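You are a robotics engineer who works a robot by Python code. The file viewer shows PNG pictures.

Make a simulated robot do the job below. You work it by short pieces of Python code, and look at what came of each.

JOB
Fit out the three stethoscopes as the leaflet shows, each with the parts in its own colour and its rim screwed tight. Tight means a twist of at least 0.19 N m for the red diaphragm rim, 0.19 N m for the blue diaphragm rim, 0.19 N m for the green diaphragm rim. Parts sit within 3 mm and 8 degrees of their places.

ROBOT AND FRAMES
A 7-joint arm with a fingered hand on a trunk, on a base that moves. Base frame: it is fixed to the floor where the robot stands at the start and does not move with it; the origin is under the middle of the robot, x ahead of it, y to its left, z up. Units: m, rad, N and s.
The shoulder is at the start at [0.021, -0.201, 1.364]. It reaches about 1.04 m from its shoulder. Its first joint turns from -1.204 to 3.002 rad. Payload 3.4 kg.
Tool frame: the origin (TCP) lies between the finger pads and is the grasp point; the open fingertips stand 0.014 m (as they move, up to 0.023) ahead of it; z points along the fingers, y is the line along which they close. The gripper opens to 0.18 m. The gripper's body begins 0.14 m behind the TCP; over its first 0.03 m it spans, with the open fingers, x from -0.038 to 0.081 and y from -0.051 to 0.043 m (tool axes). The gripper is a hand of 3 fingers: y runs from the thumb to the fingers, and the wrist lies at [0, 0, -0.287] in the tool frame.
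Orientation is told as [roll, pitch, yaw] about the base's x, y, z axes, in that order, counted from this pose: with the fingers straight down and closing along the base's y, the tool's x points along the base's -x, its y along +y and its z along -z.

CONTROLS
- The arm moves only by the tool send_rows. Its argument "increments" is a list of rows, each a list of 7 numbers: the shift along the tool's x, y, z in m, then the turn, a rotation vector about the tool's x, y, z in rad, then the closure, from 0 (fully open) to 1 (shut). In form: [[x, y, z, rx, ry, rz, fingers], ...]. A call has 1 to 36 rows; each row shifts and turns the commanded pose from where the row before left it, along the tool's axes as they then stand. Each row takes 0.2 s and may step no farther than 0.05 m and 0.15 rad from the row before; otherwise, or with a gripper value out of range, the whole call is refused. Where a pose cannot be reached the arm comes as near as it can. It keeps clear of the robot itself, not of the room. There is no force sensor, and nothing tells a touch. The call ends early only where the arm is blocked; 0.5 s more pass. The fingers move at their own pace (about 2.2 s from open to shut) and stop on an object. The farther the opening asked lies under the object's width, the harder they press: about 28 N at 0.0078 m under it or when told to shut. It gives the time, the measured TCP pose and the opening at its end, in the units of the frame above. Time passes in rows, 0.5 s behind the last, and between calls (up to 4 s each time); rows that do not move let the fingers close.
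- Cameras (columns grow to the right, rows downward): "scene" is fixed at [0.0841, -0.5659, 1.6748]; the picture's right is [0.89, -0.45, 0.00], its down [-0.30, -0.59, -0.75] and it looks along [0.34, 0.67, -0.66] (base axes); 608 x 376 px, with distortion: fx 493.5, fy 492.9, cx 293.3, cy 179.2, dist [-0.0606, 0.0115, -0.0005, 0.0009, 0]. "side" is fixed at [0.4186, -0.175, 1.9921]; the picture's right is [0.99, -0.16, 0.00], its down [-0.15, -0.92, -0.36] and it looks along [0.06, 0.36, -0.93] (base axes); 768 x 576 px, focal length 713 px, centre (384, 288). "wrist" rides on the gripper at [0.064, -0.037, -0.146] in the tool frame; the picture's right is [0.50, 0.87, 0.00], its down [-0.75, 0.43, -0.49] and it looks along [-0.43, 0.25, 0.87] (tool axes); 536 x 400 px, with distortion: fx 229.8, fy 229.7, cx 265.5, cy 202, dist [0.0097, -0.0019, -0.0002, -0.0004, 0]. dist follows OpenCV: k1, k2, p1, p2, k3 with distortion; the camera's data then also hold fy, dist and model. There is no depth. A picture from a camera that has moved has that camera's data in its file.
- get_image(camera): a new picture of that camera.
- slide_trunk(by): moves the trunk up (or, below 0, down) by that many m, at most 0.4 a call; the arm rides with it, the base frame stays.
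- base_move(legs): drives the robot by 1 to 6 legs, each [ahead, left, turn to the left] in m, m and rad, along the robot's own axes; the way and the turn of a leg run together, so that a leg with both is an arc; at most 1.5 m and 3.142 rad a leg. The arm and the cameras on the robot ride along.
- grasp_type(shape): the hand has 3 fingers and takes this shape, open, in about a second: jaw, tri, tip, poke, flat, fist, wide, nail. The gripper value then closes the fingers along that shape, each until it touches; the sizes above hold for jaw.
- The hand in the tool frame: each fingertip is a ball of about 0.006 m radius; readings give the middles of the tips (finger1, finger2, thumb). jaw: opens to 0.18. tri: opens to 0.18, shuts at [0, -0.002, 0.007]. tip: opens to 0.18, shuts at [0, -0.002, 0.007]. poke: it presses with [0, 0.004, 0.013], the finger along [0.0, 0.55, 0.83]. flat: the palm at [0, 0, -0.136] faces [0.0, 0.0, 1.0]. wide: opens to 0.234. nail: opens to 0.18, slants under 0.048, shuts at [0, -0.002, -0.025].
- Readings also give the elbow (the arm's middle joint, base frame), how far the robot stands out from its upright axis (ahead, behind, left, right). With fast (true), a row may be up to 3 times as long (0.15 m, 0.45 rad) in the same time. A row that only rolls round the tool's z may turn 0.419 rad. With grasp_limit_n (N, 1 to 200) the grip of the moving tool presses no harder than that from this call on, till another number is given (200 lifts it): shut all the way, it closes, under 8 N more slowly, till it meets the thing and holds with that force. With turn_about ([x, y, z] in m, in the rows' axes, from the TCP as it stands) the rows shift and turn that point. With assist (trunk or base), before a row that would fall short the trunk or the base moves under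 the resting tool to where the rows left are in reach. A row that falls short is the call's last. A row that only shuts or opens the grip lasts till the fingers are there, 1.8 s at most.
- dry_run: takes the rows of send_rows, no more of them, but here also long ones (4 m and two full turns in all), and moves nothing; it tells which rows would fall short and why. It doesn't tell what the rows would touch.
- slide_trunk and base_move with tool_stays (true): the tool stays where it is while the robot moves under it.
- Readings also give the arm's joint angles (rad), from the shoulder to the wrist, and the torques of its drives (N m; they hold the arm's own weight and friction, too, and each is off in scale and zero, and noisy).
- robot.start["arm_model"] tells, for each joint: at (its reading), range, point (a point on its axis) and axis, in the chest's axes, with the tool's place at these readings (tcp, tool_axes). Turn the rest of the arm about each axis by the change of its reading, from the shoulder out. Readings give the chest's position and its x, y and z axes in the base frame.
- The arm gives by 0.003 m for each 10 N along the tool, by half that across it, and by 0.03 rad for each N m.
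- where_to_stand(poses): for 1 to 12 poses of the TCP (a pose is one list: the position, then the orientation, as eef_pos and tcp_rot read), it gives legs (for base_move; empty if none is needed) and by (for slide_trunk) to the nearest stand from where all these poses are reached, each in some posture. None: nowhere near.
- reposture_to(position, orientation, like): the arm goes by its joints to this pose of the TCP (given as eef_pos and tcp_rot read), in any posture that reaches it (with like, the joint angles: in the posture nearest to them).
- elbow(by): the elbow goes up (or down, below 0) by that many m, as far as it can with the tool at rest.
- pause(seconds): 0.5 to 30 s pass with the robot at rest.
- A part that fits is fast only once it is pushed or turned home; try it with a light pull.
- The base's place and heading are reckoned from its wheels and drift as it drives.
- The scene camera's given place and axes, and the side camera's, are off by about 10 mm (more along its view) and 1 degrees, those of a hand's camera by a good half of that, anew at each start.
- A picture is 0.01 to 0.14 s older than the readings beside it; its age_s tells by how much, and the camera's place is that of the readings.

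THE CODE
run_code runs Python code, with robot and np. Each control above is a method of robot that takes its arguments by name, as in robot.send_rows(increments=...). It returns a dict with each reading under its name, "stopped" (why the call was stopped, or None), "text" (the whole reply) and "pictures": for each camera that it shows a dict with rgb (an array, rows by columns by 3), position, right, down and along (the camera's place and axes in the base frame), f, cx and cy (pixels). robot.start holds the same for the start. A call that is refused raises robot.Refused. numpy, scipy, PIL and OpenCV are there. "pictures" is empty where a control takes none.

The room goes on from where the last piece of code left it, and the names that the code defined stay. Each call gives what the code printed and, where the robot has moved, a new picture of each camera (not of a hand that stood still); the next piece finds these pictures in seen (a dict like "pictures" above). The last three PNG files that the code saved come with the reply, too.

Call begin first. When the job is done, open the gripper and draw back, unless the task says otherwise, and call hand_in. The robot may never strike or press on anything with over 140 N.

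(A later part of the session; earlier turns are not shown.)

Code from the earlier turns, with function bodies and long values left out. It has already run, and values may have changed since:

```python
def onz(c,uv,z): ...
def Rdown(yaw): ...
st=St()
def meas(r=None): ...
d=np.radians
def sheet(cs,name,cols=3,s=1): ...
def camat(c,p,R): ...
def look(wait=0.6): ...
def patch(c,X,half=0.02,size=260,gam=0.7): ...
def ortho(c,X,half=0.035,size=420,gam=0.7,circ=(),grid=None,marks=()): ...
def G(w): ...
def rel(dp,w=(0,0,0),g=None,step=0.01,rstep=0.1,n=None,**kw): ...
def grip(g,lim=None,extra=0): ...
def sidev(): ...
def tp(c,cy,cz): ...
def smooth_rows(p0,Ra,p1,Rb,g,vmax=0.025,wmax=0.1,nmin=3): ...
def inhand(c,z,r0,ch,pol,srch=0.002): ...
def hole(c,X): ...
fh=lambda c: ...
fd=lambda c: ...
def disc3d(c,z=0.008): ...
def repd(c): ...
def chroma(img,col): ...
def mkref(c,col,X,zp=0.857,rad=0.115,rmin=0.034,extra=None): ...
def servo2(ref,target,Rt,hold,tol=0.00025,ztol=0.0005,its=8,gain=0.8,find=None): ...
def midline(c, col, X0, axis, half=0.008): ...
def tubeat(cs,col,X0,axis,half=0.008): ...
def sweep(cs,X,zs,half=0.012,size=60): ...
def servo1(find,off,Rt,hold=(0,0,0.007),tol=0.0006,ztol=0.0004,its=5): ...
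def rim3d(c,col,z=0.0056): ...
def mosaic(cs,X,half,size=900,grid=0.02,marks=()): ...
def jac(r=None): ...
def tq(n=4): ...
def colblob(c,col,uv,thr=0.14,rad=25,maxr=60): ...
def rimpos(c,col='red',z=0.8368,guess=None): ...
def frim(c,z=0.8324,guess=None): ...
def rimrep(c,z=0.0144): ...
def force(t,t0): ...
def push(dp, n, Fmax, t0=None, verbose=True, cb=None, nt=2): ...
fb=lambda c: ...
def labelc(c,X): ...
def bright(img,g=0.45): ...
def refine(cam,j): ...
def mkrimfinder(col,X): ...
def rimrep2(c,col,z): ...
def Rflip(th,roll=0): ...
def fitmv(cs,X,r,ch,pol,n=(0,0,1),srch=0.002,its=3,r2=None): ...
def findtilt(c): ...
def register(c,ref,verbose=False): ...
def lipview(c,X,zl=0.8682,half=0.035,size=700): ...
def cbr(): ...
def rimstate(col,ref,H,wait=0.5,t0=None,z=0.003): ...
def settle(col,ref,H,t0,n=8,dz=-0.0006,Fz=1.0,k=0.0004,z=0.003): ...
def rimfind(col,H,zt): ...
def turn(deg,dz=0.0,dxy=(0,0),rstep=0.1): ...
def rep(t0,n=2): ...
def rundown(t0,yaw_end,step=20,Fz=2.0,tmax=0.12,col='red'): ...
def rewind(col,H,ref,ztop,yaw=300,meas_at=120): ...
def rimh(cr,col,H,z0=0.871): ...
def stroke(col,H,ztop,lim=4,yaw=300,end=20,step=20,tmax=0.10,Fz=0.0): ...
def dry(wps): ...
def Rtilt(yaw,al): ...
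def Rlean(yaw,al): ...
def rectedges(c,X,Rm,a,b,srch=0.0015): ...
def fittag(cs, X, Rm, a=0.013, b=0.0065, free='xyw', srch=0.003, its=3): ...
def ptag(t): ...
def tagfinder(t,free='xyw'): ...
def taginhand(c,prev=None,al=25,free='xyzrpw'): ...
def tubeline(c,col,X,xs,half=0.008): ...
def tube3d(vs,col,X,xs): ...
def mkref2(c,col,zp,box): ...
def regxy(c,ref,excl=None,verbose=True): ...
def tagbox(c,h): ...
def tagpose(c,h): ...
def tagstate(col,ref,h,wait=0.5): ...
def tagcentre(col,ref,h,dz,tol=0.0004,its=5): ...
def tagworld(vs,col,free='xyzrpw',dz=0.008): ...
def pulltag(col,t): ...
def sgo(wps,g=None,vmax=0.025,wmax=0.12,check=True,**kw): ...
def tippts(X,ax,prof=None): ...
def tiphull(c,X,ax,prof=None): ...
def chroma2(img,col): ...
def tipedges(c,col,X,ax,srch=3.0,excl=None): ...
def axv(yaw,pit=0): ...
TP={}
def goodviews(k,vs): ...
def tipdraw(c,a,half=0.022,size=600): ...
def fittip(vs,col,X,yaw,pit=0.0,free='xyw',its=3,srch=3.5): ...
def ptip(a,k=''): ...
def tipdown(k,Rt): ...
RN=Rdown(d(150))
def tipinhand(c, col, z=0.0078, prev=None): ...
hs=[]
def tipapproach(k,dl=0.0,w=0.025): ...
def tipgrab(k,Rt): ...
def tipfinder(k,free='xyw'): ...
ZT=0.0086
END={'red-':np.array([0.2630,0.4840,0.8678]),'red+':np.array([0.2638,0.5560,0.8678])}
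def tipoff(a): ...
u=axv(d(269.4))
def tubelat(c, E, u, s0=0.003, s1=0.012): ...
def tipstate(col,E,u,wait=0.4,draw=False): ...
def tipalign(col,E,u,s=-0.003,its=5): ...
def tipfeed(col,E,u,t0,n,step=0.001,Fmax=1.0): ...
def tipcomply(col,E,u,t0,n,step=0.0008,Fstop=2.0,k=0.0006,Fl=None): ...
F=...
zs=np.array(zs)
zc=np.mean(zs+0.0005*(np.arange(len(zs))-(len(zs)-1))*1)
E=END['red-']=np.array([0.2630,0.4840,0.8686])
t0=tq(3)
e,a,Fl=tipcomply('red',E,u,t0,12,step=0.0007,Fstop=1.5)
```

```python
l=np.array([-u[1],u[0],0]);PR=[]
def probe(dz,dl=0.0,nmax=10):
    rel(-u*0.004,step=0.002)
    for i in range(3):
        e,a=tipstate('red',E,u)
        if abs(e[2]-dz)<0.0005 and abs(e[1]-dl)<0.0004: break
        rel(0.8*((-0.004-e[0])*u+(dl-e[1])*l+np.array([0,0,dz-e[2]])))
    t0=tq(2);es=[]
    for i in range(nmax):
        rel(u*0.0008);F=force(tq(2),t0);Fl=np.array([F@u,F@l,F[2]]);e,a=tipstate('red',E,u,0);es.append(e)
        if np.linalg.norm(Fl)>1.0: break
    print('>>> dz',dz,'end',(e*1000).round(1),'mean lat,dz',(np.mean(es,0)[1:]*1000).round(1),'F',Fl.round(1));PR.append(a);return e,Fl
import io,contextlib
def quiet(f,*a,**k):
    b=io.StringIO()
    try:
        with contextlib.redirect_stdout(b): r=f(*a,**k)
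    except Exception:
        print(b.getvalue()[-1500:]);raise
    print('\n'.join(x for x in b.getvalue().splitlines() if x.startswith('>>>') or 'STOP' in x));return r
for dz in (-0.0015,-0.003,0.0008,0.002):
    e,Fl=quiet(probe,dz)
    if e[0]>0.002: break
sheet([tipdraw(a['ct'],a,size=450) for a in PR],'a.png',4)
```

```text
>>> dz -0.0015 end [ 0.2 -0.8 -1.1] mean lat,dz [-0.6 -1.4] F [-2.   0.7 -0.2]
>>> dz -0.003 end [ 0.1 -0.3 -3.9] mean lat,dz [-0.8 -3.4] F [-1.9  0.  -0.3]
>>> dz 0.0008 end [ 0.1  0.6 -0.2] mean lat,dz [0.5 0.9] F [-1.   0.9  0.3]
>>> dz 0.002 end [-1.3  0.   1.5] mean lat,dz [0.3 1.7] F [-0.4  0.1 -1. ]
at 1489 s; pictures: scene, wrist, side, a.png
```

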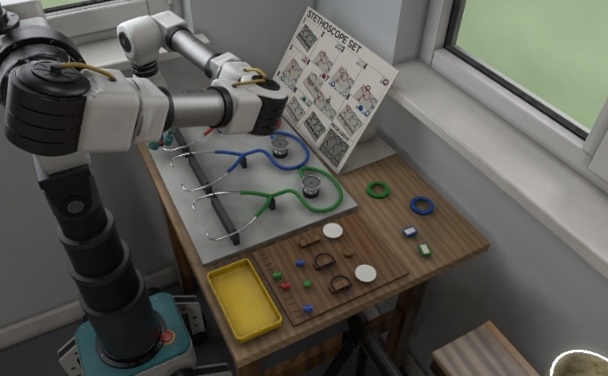

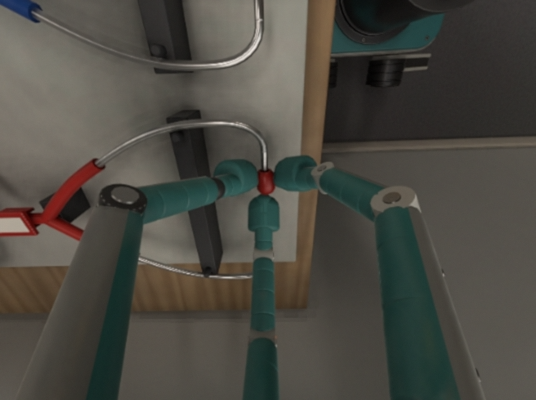

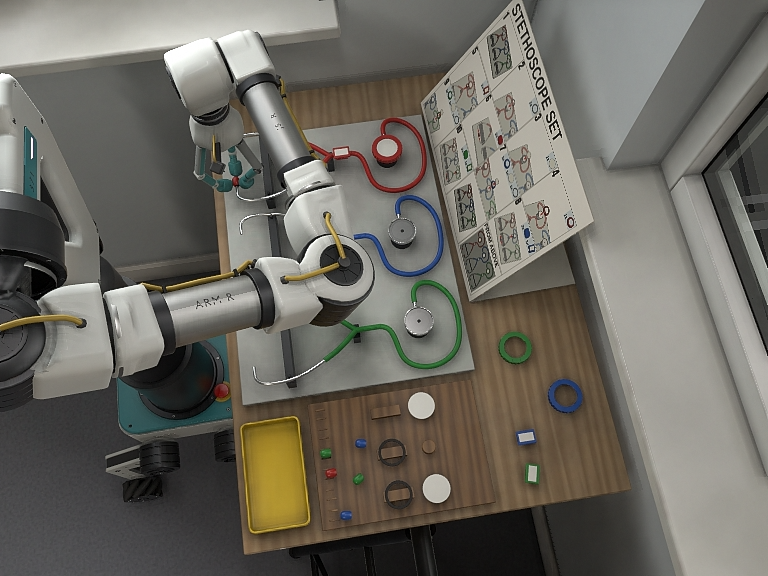

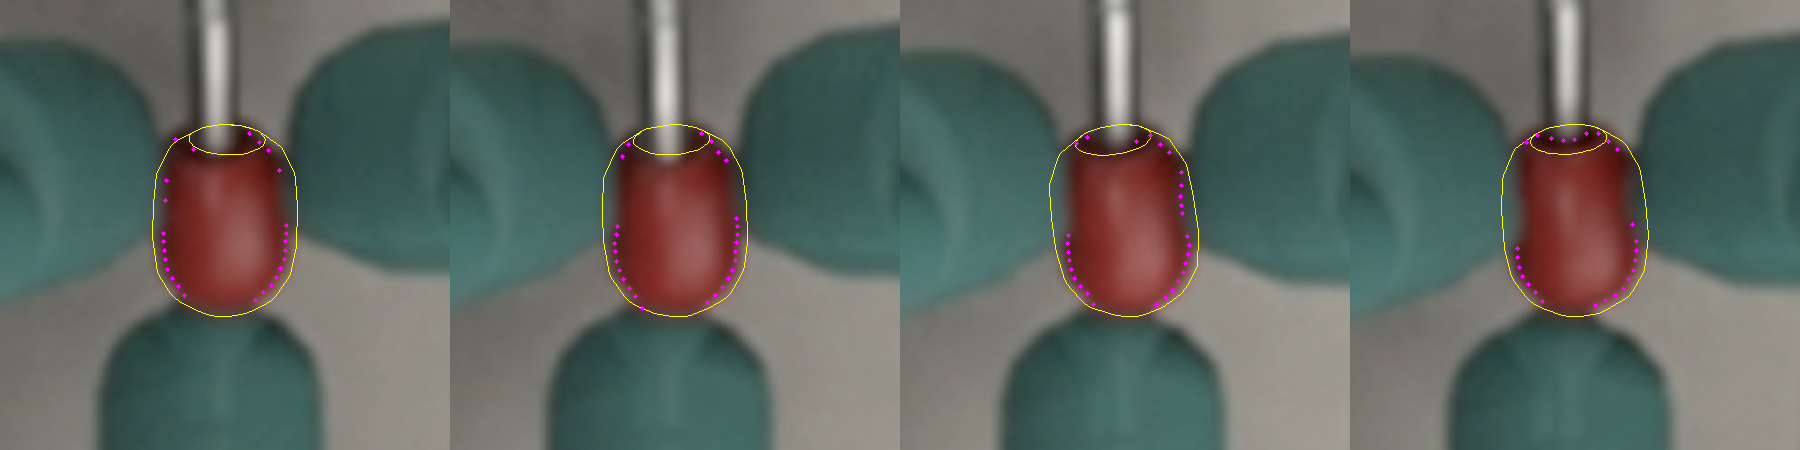

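```python
rel(-u*0.008,step=0.002)
hs.clear()
c=look();a=tipinhand(c,'red',ZT);print(c['tips'])
a2=tipinhand(look(1),'red',ZT)
sheet([patch(camat(cc,np.zeros(3),RN),np.array([0,0,-ZT]),0.022,600) for cc in (PR[0]['c'],PR[2]['c'],c)],'a.png',3)
```

```text
t 1491 in hand (mouth +x) mm [ 3.6 -1.4 -8.6] yaw 5.1 res 0.33 n 26 bias -1.11 R [13.3 11.6 11.7]
[[ 0.0117  0.0063  0.0072]
 [-0.0106  0.0047  0.0064]
 [ 0.0004 -0.0117  0.0067]]
t 1492 in hand (mouth +x) mm [ 3.6 -1.4 -8.6] yaw 6.2 res 0.49 n 29 bias -1.05 R [13.3 11.6 11.7]
at 1492 s; pictures: scene, wrist, side, a.png
```

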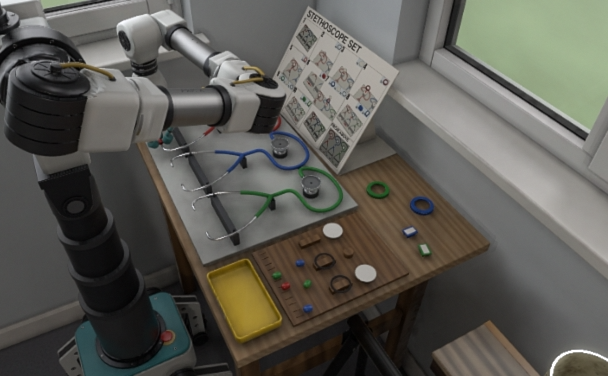

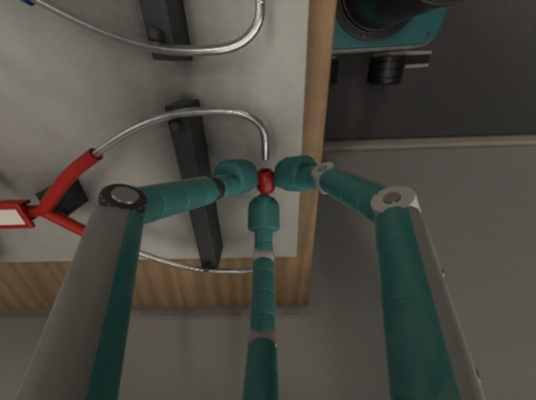

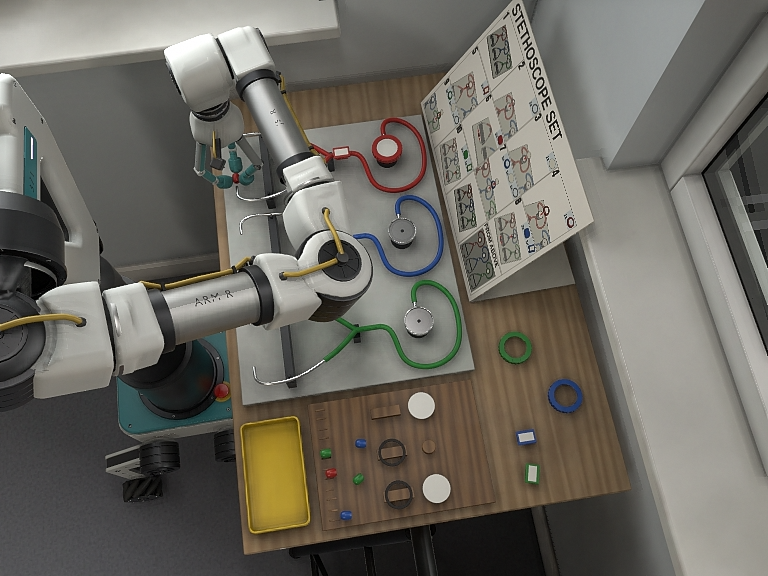

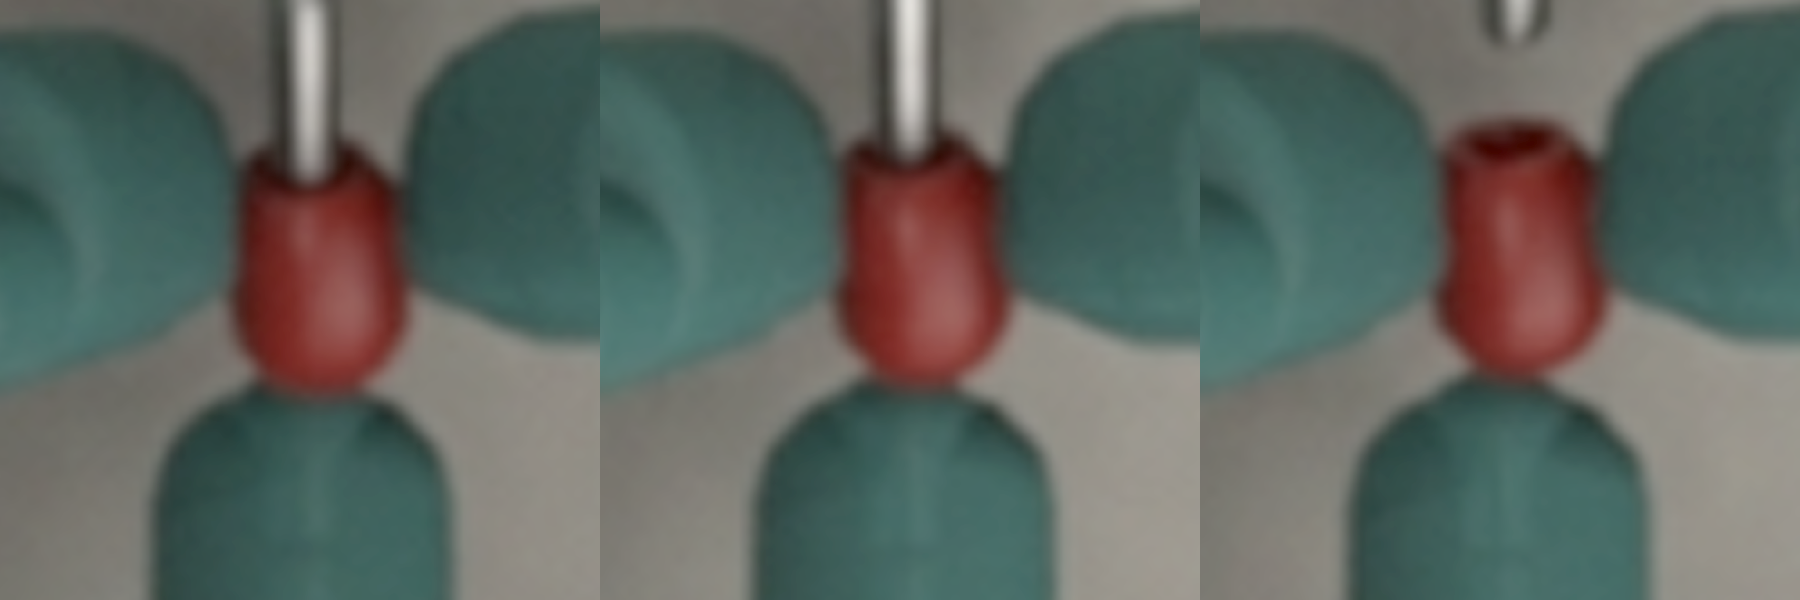

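```python
p,R=meas()
sgo([(p+np.array([0,0,0.022]),R),(np.array([0.33,0.50,0.90]),Rdown(d(60))),(np.array([0.42,0.435,0.90]),Rdown(d(60))),(np.array([0.42,0.435,0.856]),Rdown(d(60)))],vmax=0.012)
a=tipinhand(look(),'red',ZT)
hit,t0,F=push([0,0,-0.0008],16,0.6)
a=tipinhand(look(0),'red',ZT)
grip(G(0.025),extra=1)
rel([0,0,0.012],step=0.002)
c=look();a=fittip([c],'red',np.array([0.419,0.433,0.8382]),d(270));ptip(a)
sheet([tipdraw(c,a)],'a.png',1)
```

```text
TIP NOT FOUND
Traceback (most recent call last):
  File "code149", line 3, in <module>
    a=tipinhand(look(),'red',ZT)
  File "code136", line 24, in tipinhand
    if a is None or a['n']<15: print('TIP NOT FOUND');raise RuntimeError('lost')
                                                      ^^^^^^^^^^^^^^^^^^^^^^^^^^
RuntimeError: lost
at 1501 s; pictures: scene, wrist, side
```

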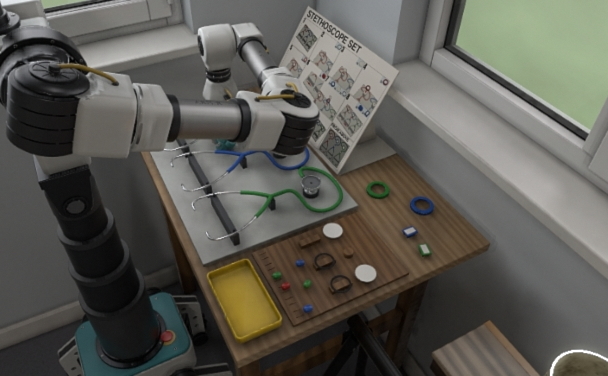

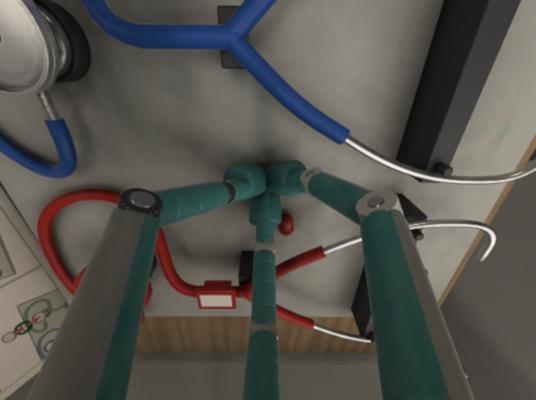

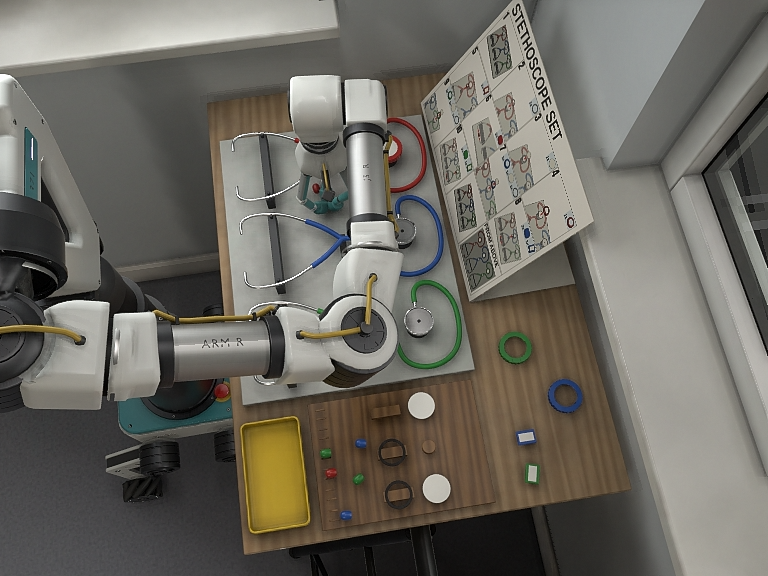

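```python
c0=look(0);X0=onz(c0,np.array([286.,224.]),0.838);print(X0)
rel([0,0,0.05],step=0.01)
grip(G(0.07),lim=5)
vs=[]
for yw in (60,120,180):
    sgo([(np.r_[X0[:2]+np.array([0,-0.01]),0.897],Rdown(d(yw)))],wmax=0.14);vs.append(look())
sheet([ortho(c,X0,0.06,600,grid=0.01) for c in vs],'a.png',3)
```

```text
[0.4016 0.4741 0.838 ]
at 1512 s; pictures: scene, wrist, side, a.png
```

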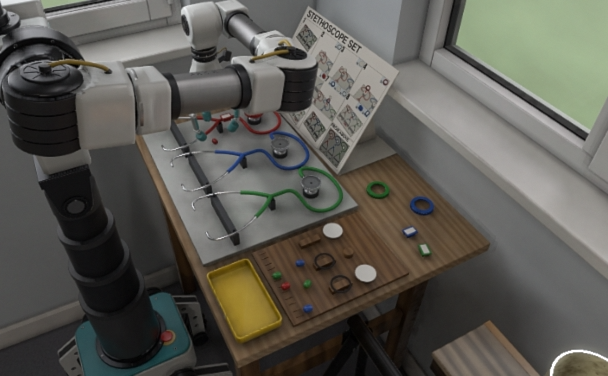

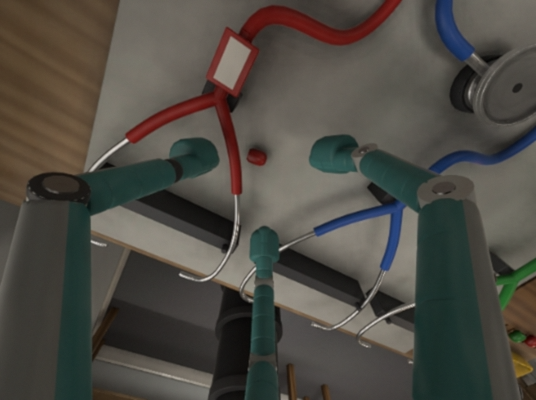

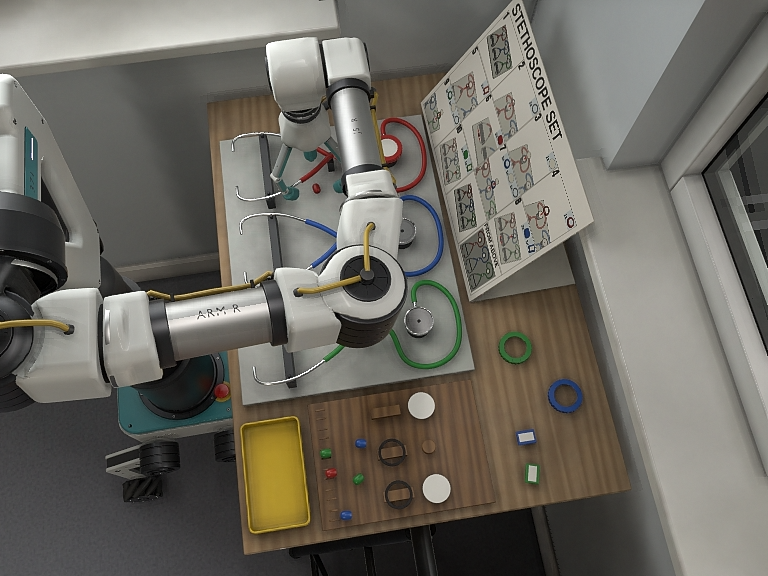

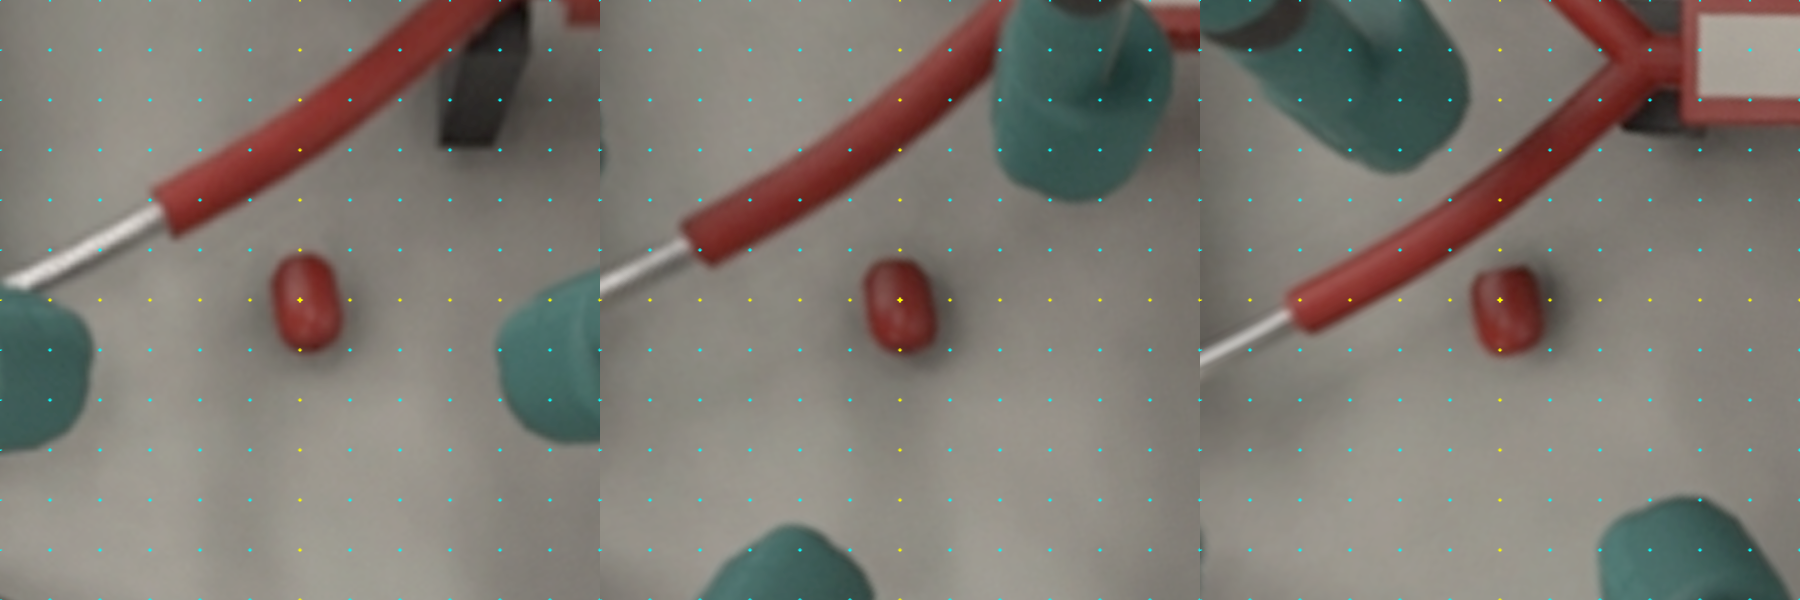

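```python
a=fittip(vs,'red',np.array([0.4025,0.473,0.838]),d(100),free='xyzw');ptip(a);TP['r1']=a
im0=[ortho(c,[0.41,0.47,0.868],0.07,700,grid=0.01,marks=[a['X']]) for c in (vs[0],vs[2])]
print(dry([(np.array([0.39,0.44,0.92]),Rdown(d(100))),(np.array([0.385,0.44,0.92]),Rdown(d(20))),(np.array([0.385,0.44,0.847]),Rdown(d(20))),(np.array([0.385,0.48,0.847]),Rdown(d(20))),(np.array([0.43,0.44,0.847]),Rdown(d(20)))]))
sgo([(np.array([0.39,0.44,0.92]),Rdown(d(100))),(np.array([0.385,0.44,0.92]),Rdown(d(20)))],wmax=0.14)
st.r=robot.grasp_type(shape='poke');print(st.r['text'])
c=look()
sheet(im0,'a.png',2)
```

```text
[0.4029 0.4719 0.84  ] yaw 102.3 pit 0.0 res 0.58 n 144 bias -0.83
every row is in reach
fingertips at the last pose, as now bent (base frame): [[0.388, 0.447, 0.838], [0.456, 0.472, 0.837], [0.444, 0.4, 0.839]]
t: 1520.8
eef_pos: [0.3835, 0.4381, 0.9196]
tcp_rot: [0.005, -0.005, 0.353]
gripper_width: 0.0
shape: poke
fingertips: [[0.0132, 0.008, -0.045], [-0.0109, 0.0056, -0.0412], [-0.0001, 0.0016, 0.0073]]
joint angles: [1.255, 0.089, -1.431, 1.717, -1.894, 1.719, 2.803]
joint torques: [19.67, -3.35, 8.64, 3.04, 0.86, 0.02, 0.16]
elbow: [0.4207, 0.0863, 1.166]
trunk travel left (down, up): [-0.394, 0.149]
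robot x, y, heading: [0.029, 0.287, 0.011]
stands out: [0.487, 0.284, 0.255, 0.275]
chest position: [0.0371, 0.2858, 1.287]
chest axes: [[0.9998, 0.0057, -0.0197], [-0.0057, 1.0, 0.0015], [0.0197, -0.0014, 0.9998]]
at 1521 s; pictures: scene, wrist, side, a.png
```

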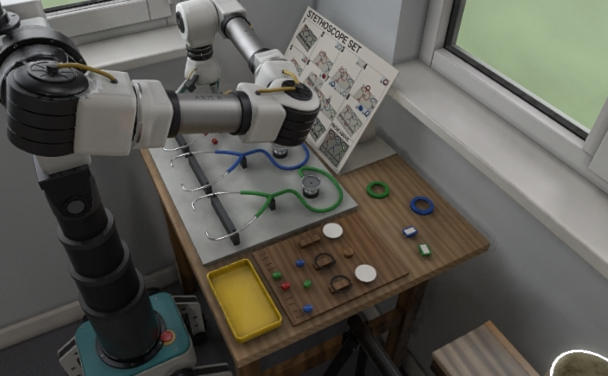

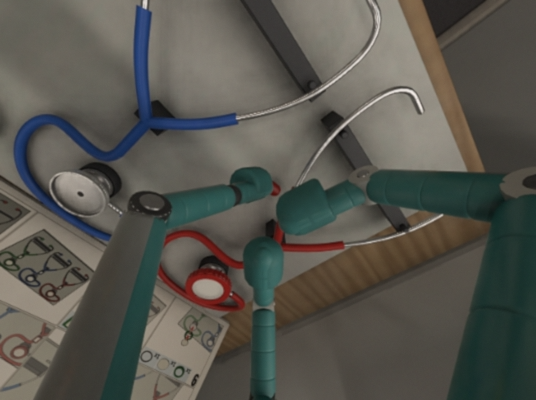

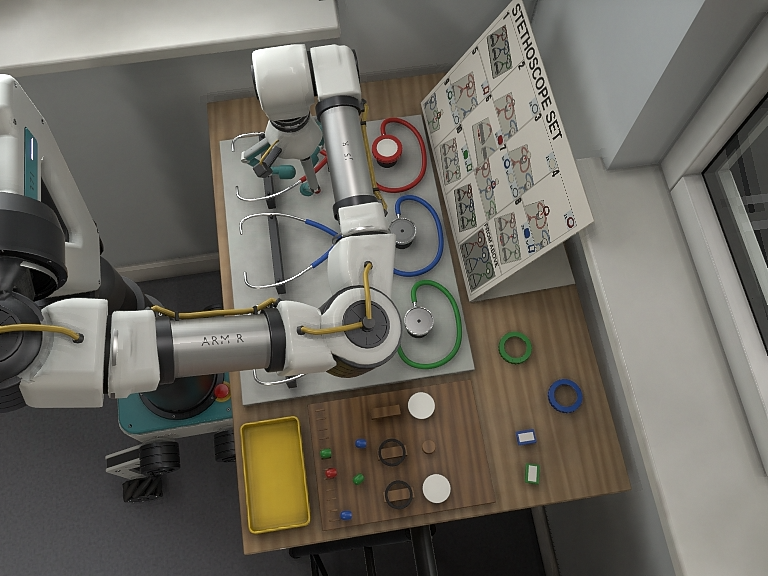

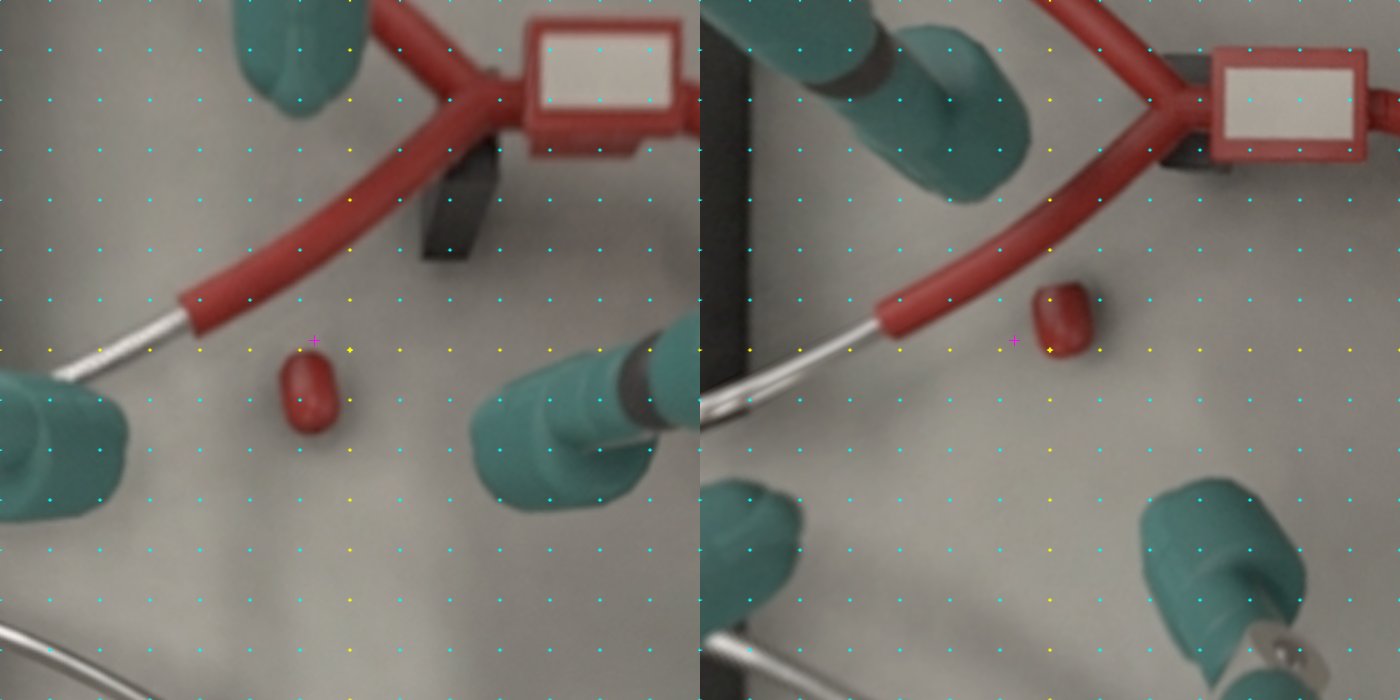

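```python
Rt=Rdown(d(20));NO=np.array([0,-0.004,0.0041])
def nose(): p,R=meas();return p+R@NO
sgo([(np.array([0.380,0.449,0.875])-Rt@NO,Rt),(np.array([0.380,0.449,0.852])-Rt@NO,Rt)],vmax=0.01)
hit,t0,F=push([0,0,-0.002],4,1.0)
print(nose())
N1=np.array([0.3825,0.4735,0.8442]);dp=(N1-nose())/8
hit,t0,F=push(dp,8,0.8,t0=t0);print(nose(),F)
c=look()
sheet([ortho(c,[0.40,0.465,0.838],0.05,700,grid=0.01)],'a.png',1)
```

```text
0 P [0.3767 0.4539 0.8542] F [-0.   0.1  0. ] t7 0.12 
1 P [0.378  0.4532 0.8537] F [0.  0.1 0.1] t7 0.16 
2 P [0.3773 0.4534 0.8518] F [-0.1  0.2 -0.1] t7 0.12 
3 P [0.3761 0.4525 0.8501] F [ 0.  -0.   0.1] t7 0.15 
[0.3775 0.4487 0.846 ]
0 P [0.3772 0.4555 0.8487] F [-0.   0.   0.1] t7 0.15 
1 P [0.3789 0.459  0.8488] F [ 0.1  0.  -0.2] t7 0.15 
2 P [0.3784 0.4623 0.8475] F [ 0.2 -0.1 -0. ] t7 0.14 
3 P [0.3803 0.4644 0.8489] F [ 0.1 -0.   0.1] t7 0.14 
4 P [0.3808 0.4675 0.8488] F [ 0.1 -0.  -0. ] t7 0.13 
5 P [0.381  0.4701 0.8473] F [ 0.3 -0.3  0.2] t7 0.14 
6 P [0.3818 0.4731 0.8486] F [ 0.1 -0.2 -0.2] t7 0.14 
7 P [0.3822 0.4761 0.8464] F [ 0.2 -0.2 -0.2] t7 0.14 
[0.3836 0.4723 0.8423] [ 0.1524 -0.1818 -0.1719]
at 1547 s; pictures: scene, wrist, side, a.png
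```

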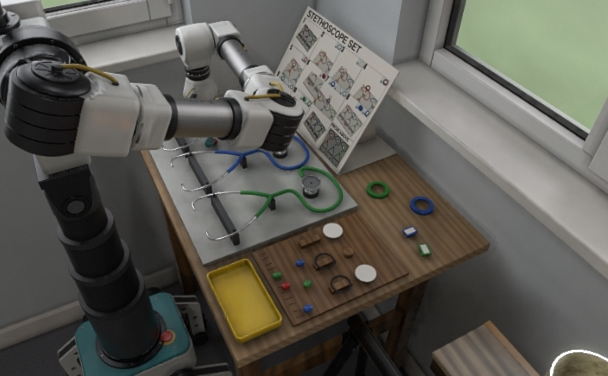

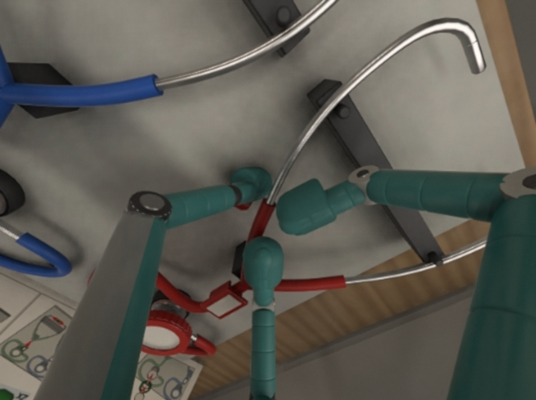

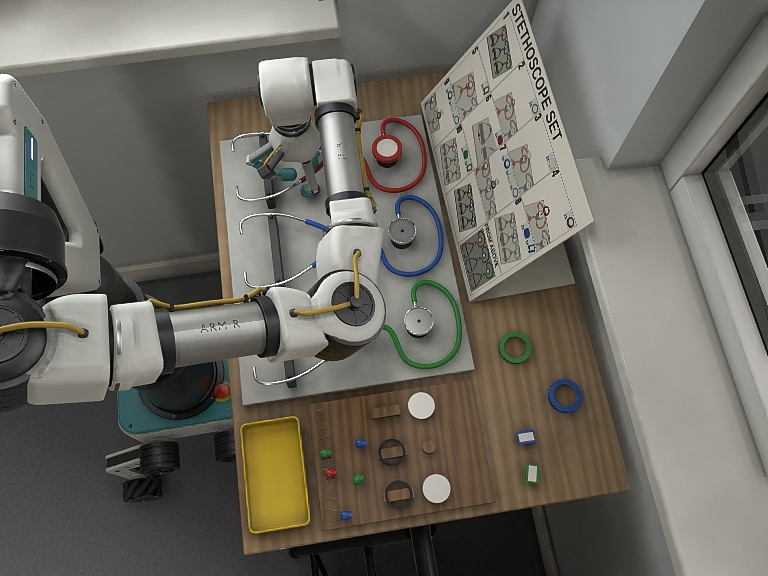

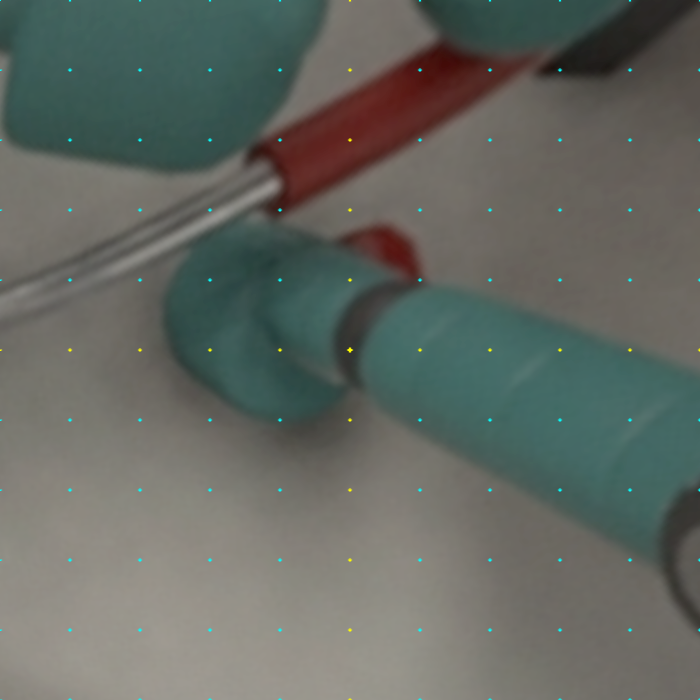

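```python
hit,t0,F=push([0.001,0.0012,0.0003],3,0.8,t0=t0);print(nose())
hit,t0,F=push(axv(d(345))*0.002,10,1.5,t0=t0,nt=1);print(nose())
rel(-axv(d(345))*0.004,step=0.002)
c1_=look()
rel([0,-0.012,0.0],step=0.004);rel([0,-0.004,0.04],step=0.01)
c=look()
sheet([ortho(cc,[0.41,0.465,0.838],0.05,700,grid=0.01) for cc in (c1_,c)],'a.png',2)
```

```text
0 P [0.3844 0.4793 0.8482] F [ 0.2 -0.1  0.1] t7 0.14 
1 P [0.3845 0.48   0.8483] F [ 0.1 -0.1 -0.1] t7 0.14 
2 P [0.3856 0.482  0.8484] F [ 0.1 -0.2 -0.2] t7 0.15 
[0.387  0.4782 0.8443]
0 P [0.3875 0.4804 0.8486] F [-0.  -0.3 -1.2] t7 0.12 
1 P [0.3891 0.4803 0.8483] F [ 0.1 -0.3 -0.4] t7 0.13 
2 P [0.3916 0.4799 0.8494] F [ 0.1 -0.3 -0.7] t7 0.14 
3 P [0.3928 0.4793 0.8492] F [-0.1 -0.2 -0.5] t7 0.14 
4 P [0.3956 0.4797 0.8484] F [-0.  -0.1 -0.7] t7 0.17 
5 P [0.3958 0.4806 0.8487] F [ 0.1 -0.2 -0.4] t7 0.16 
6 P [0.3989 0.4784 0.8489] F [ 0.  -0.2 -0.8] t7 0.16 
7 P [0.4003 0.4778 0.8494] F [-0.  -0.3 -0.9] t7 0.14 
8 P [0.4032 0.4764 0.8488] F [-0.3  0.2 -1.7] t7 0.12 
9 P [0.4055 0.4767 0.8488] F [-0.2  0.  -0.8] t7 0.14 
[0.4069 0.4729 0.8447]
at 1569 s; pictures: scene, wrist, side, a.png
```

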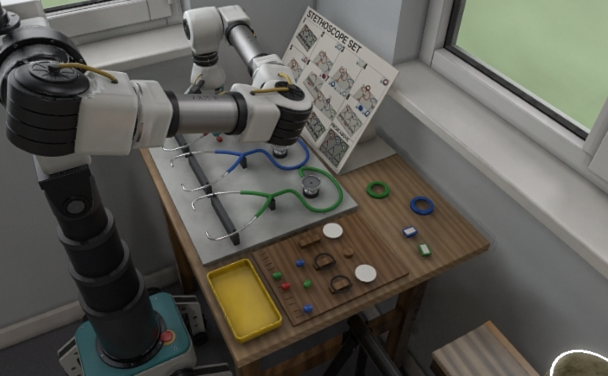

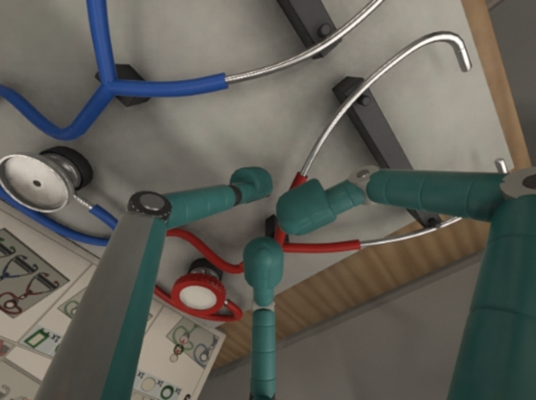

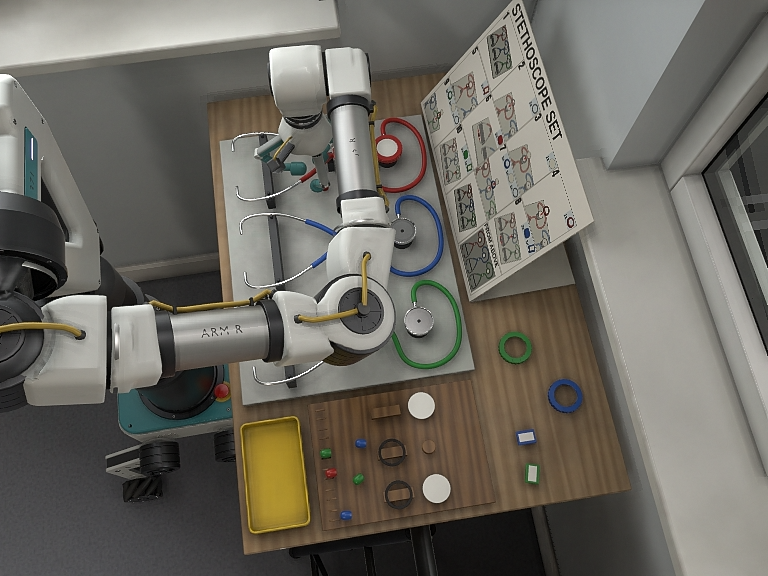

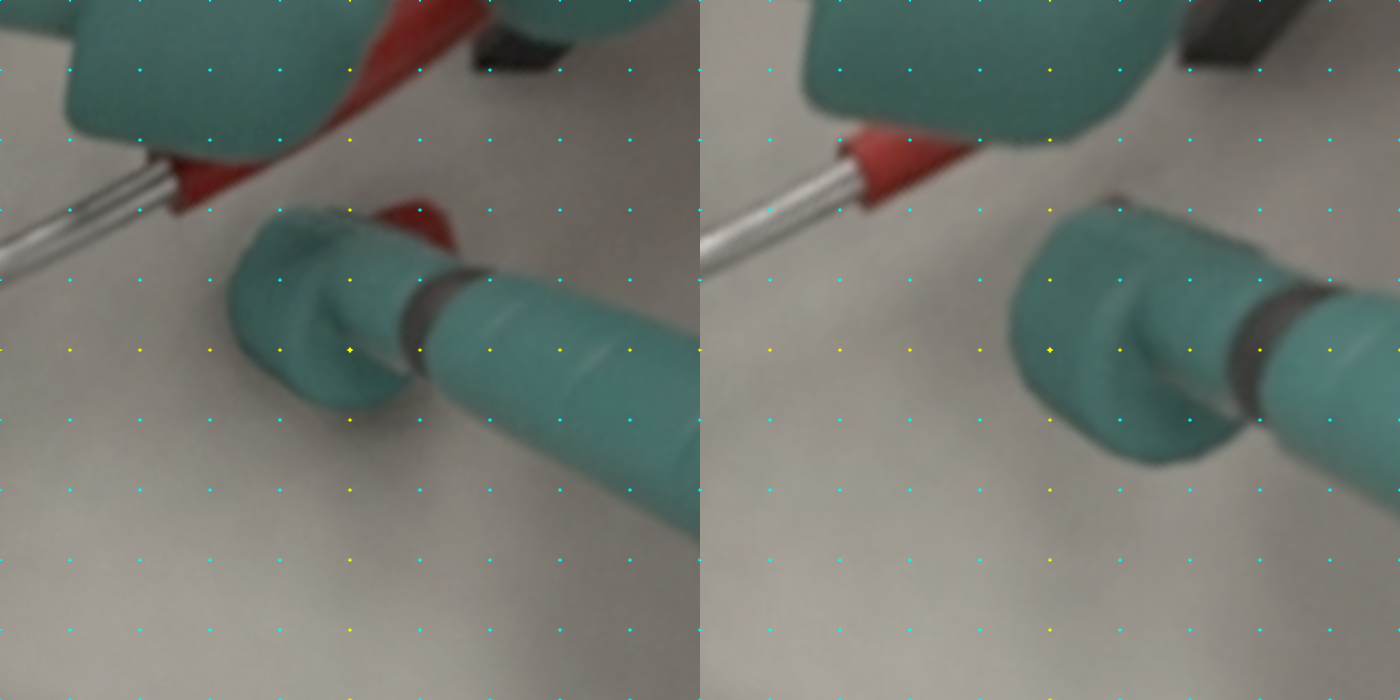

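```python
vs=[]
for p,yw in (((0.40,0.50,0.905),60),((0.39,0.49,0.905),110)):
    sgo([(np.array(p),Rdown(d(yw)))],wmax=0.14);vs.append(look())
sheet([ortho(cc,[0.42,0.465,0.838],0.05,700,grid=0.01) for cc in vs],'a.png',2)
```

```text
at 1575 s; pictures: scene, wrist, side, a.png
```

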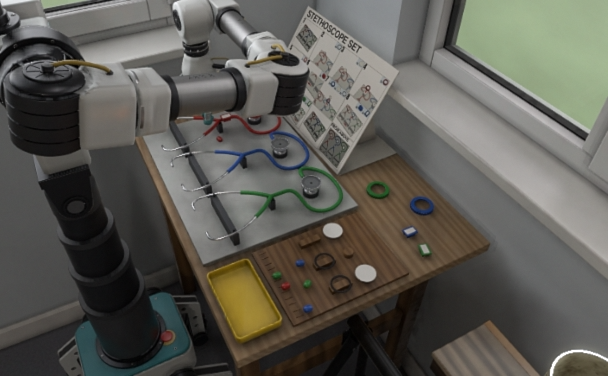

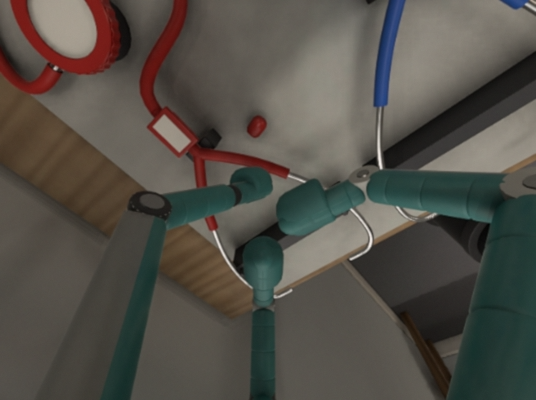

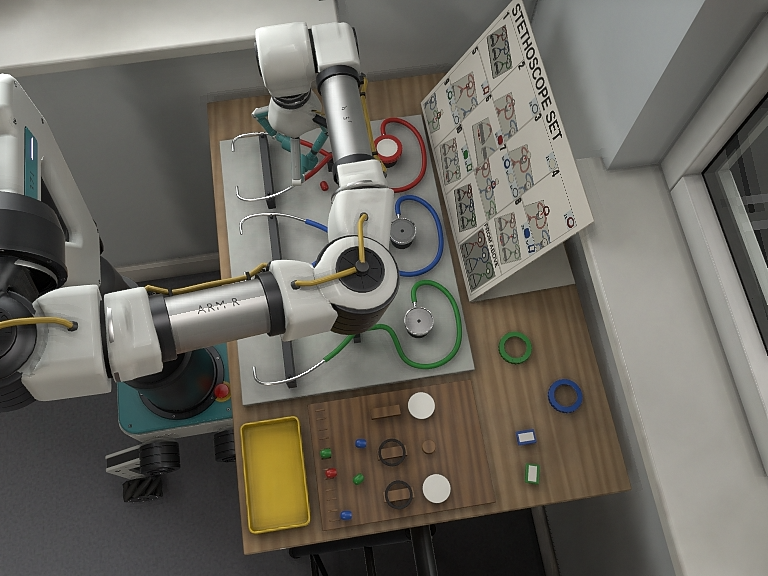

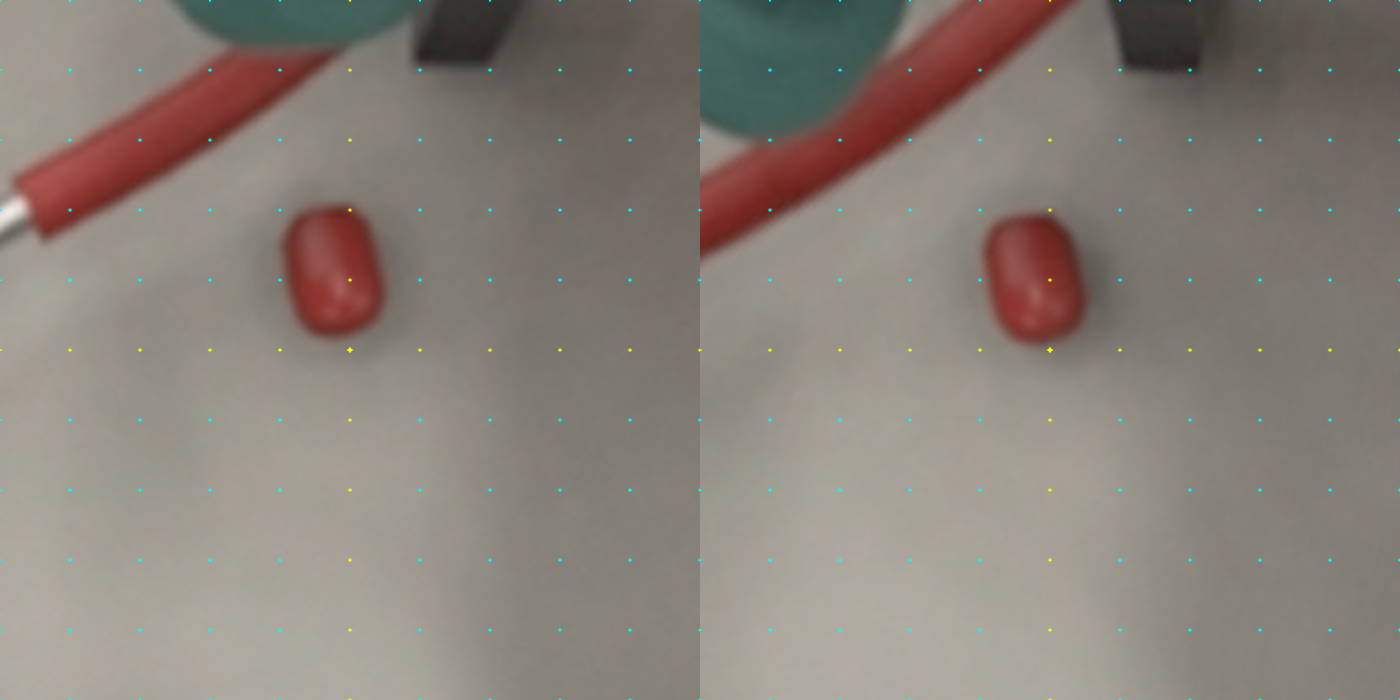

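```python
Rt=Rdown(d(75));N1=np.array([0.4185,0.4956,0.8440]);la=np.r_[np.tan(d(33))*axv(d(345))[:2],1.0]
sgo([(N1+la*0.045-Rt@NO,Rt),(N1+la*0.028-Rt@NO,Rt)],vmax=0.01,wmax=0.12)
rel(N1+la*0.028-nose())
hit,t0,F=push(-la*0.004,7,0.8,nt=2);print(nose())
c=look()
sheet([ortho(c,[0.42,0.475,0.838],0.05,700,grid=0.01)],'a.png',1)
```

```text
0 P [0.4296 0.4921 0.871 ] F [-0.1  0.2 -0. ] t7 0.15 
1 P [0.427  0.493  0.8693] F [-0.1  0.1 -0.1] t7 0.14 
2 P [0.4238 0.4934 0.8623] F [0.  0.1 0.1] t7 0.13 
3 P [0.422  0.4939 0.8602] F [0.1 0.  0.2] t7 0.14 
4 P [0.4185 0.495  0.8568] F [0.1 0.1 0.4] t7 0.15 
5 P [0.4181 0.4938 0.8509] F [ 0.3 -0.1  0.4] t7 0.14 
6 P [0.4166 0.4959 0.8469] F [ 0.3 -0.1  0.4] t7 0.12 
[0.4205 0.4948 0.8428]
at 1593 s; pictures: scene, wrist, side, a.png
```

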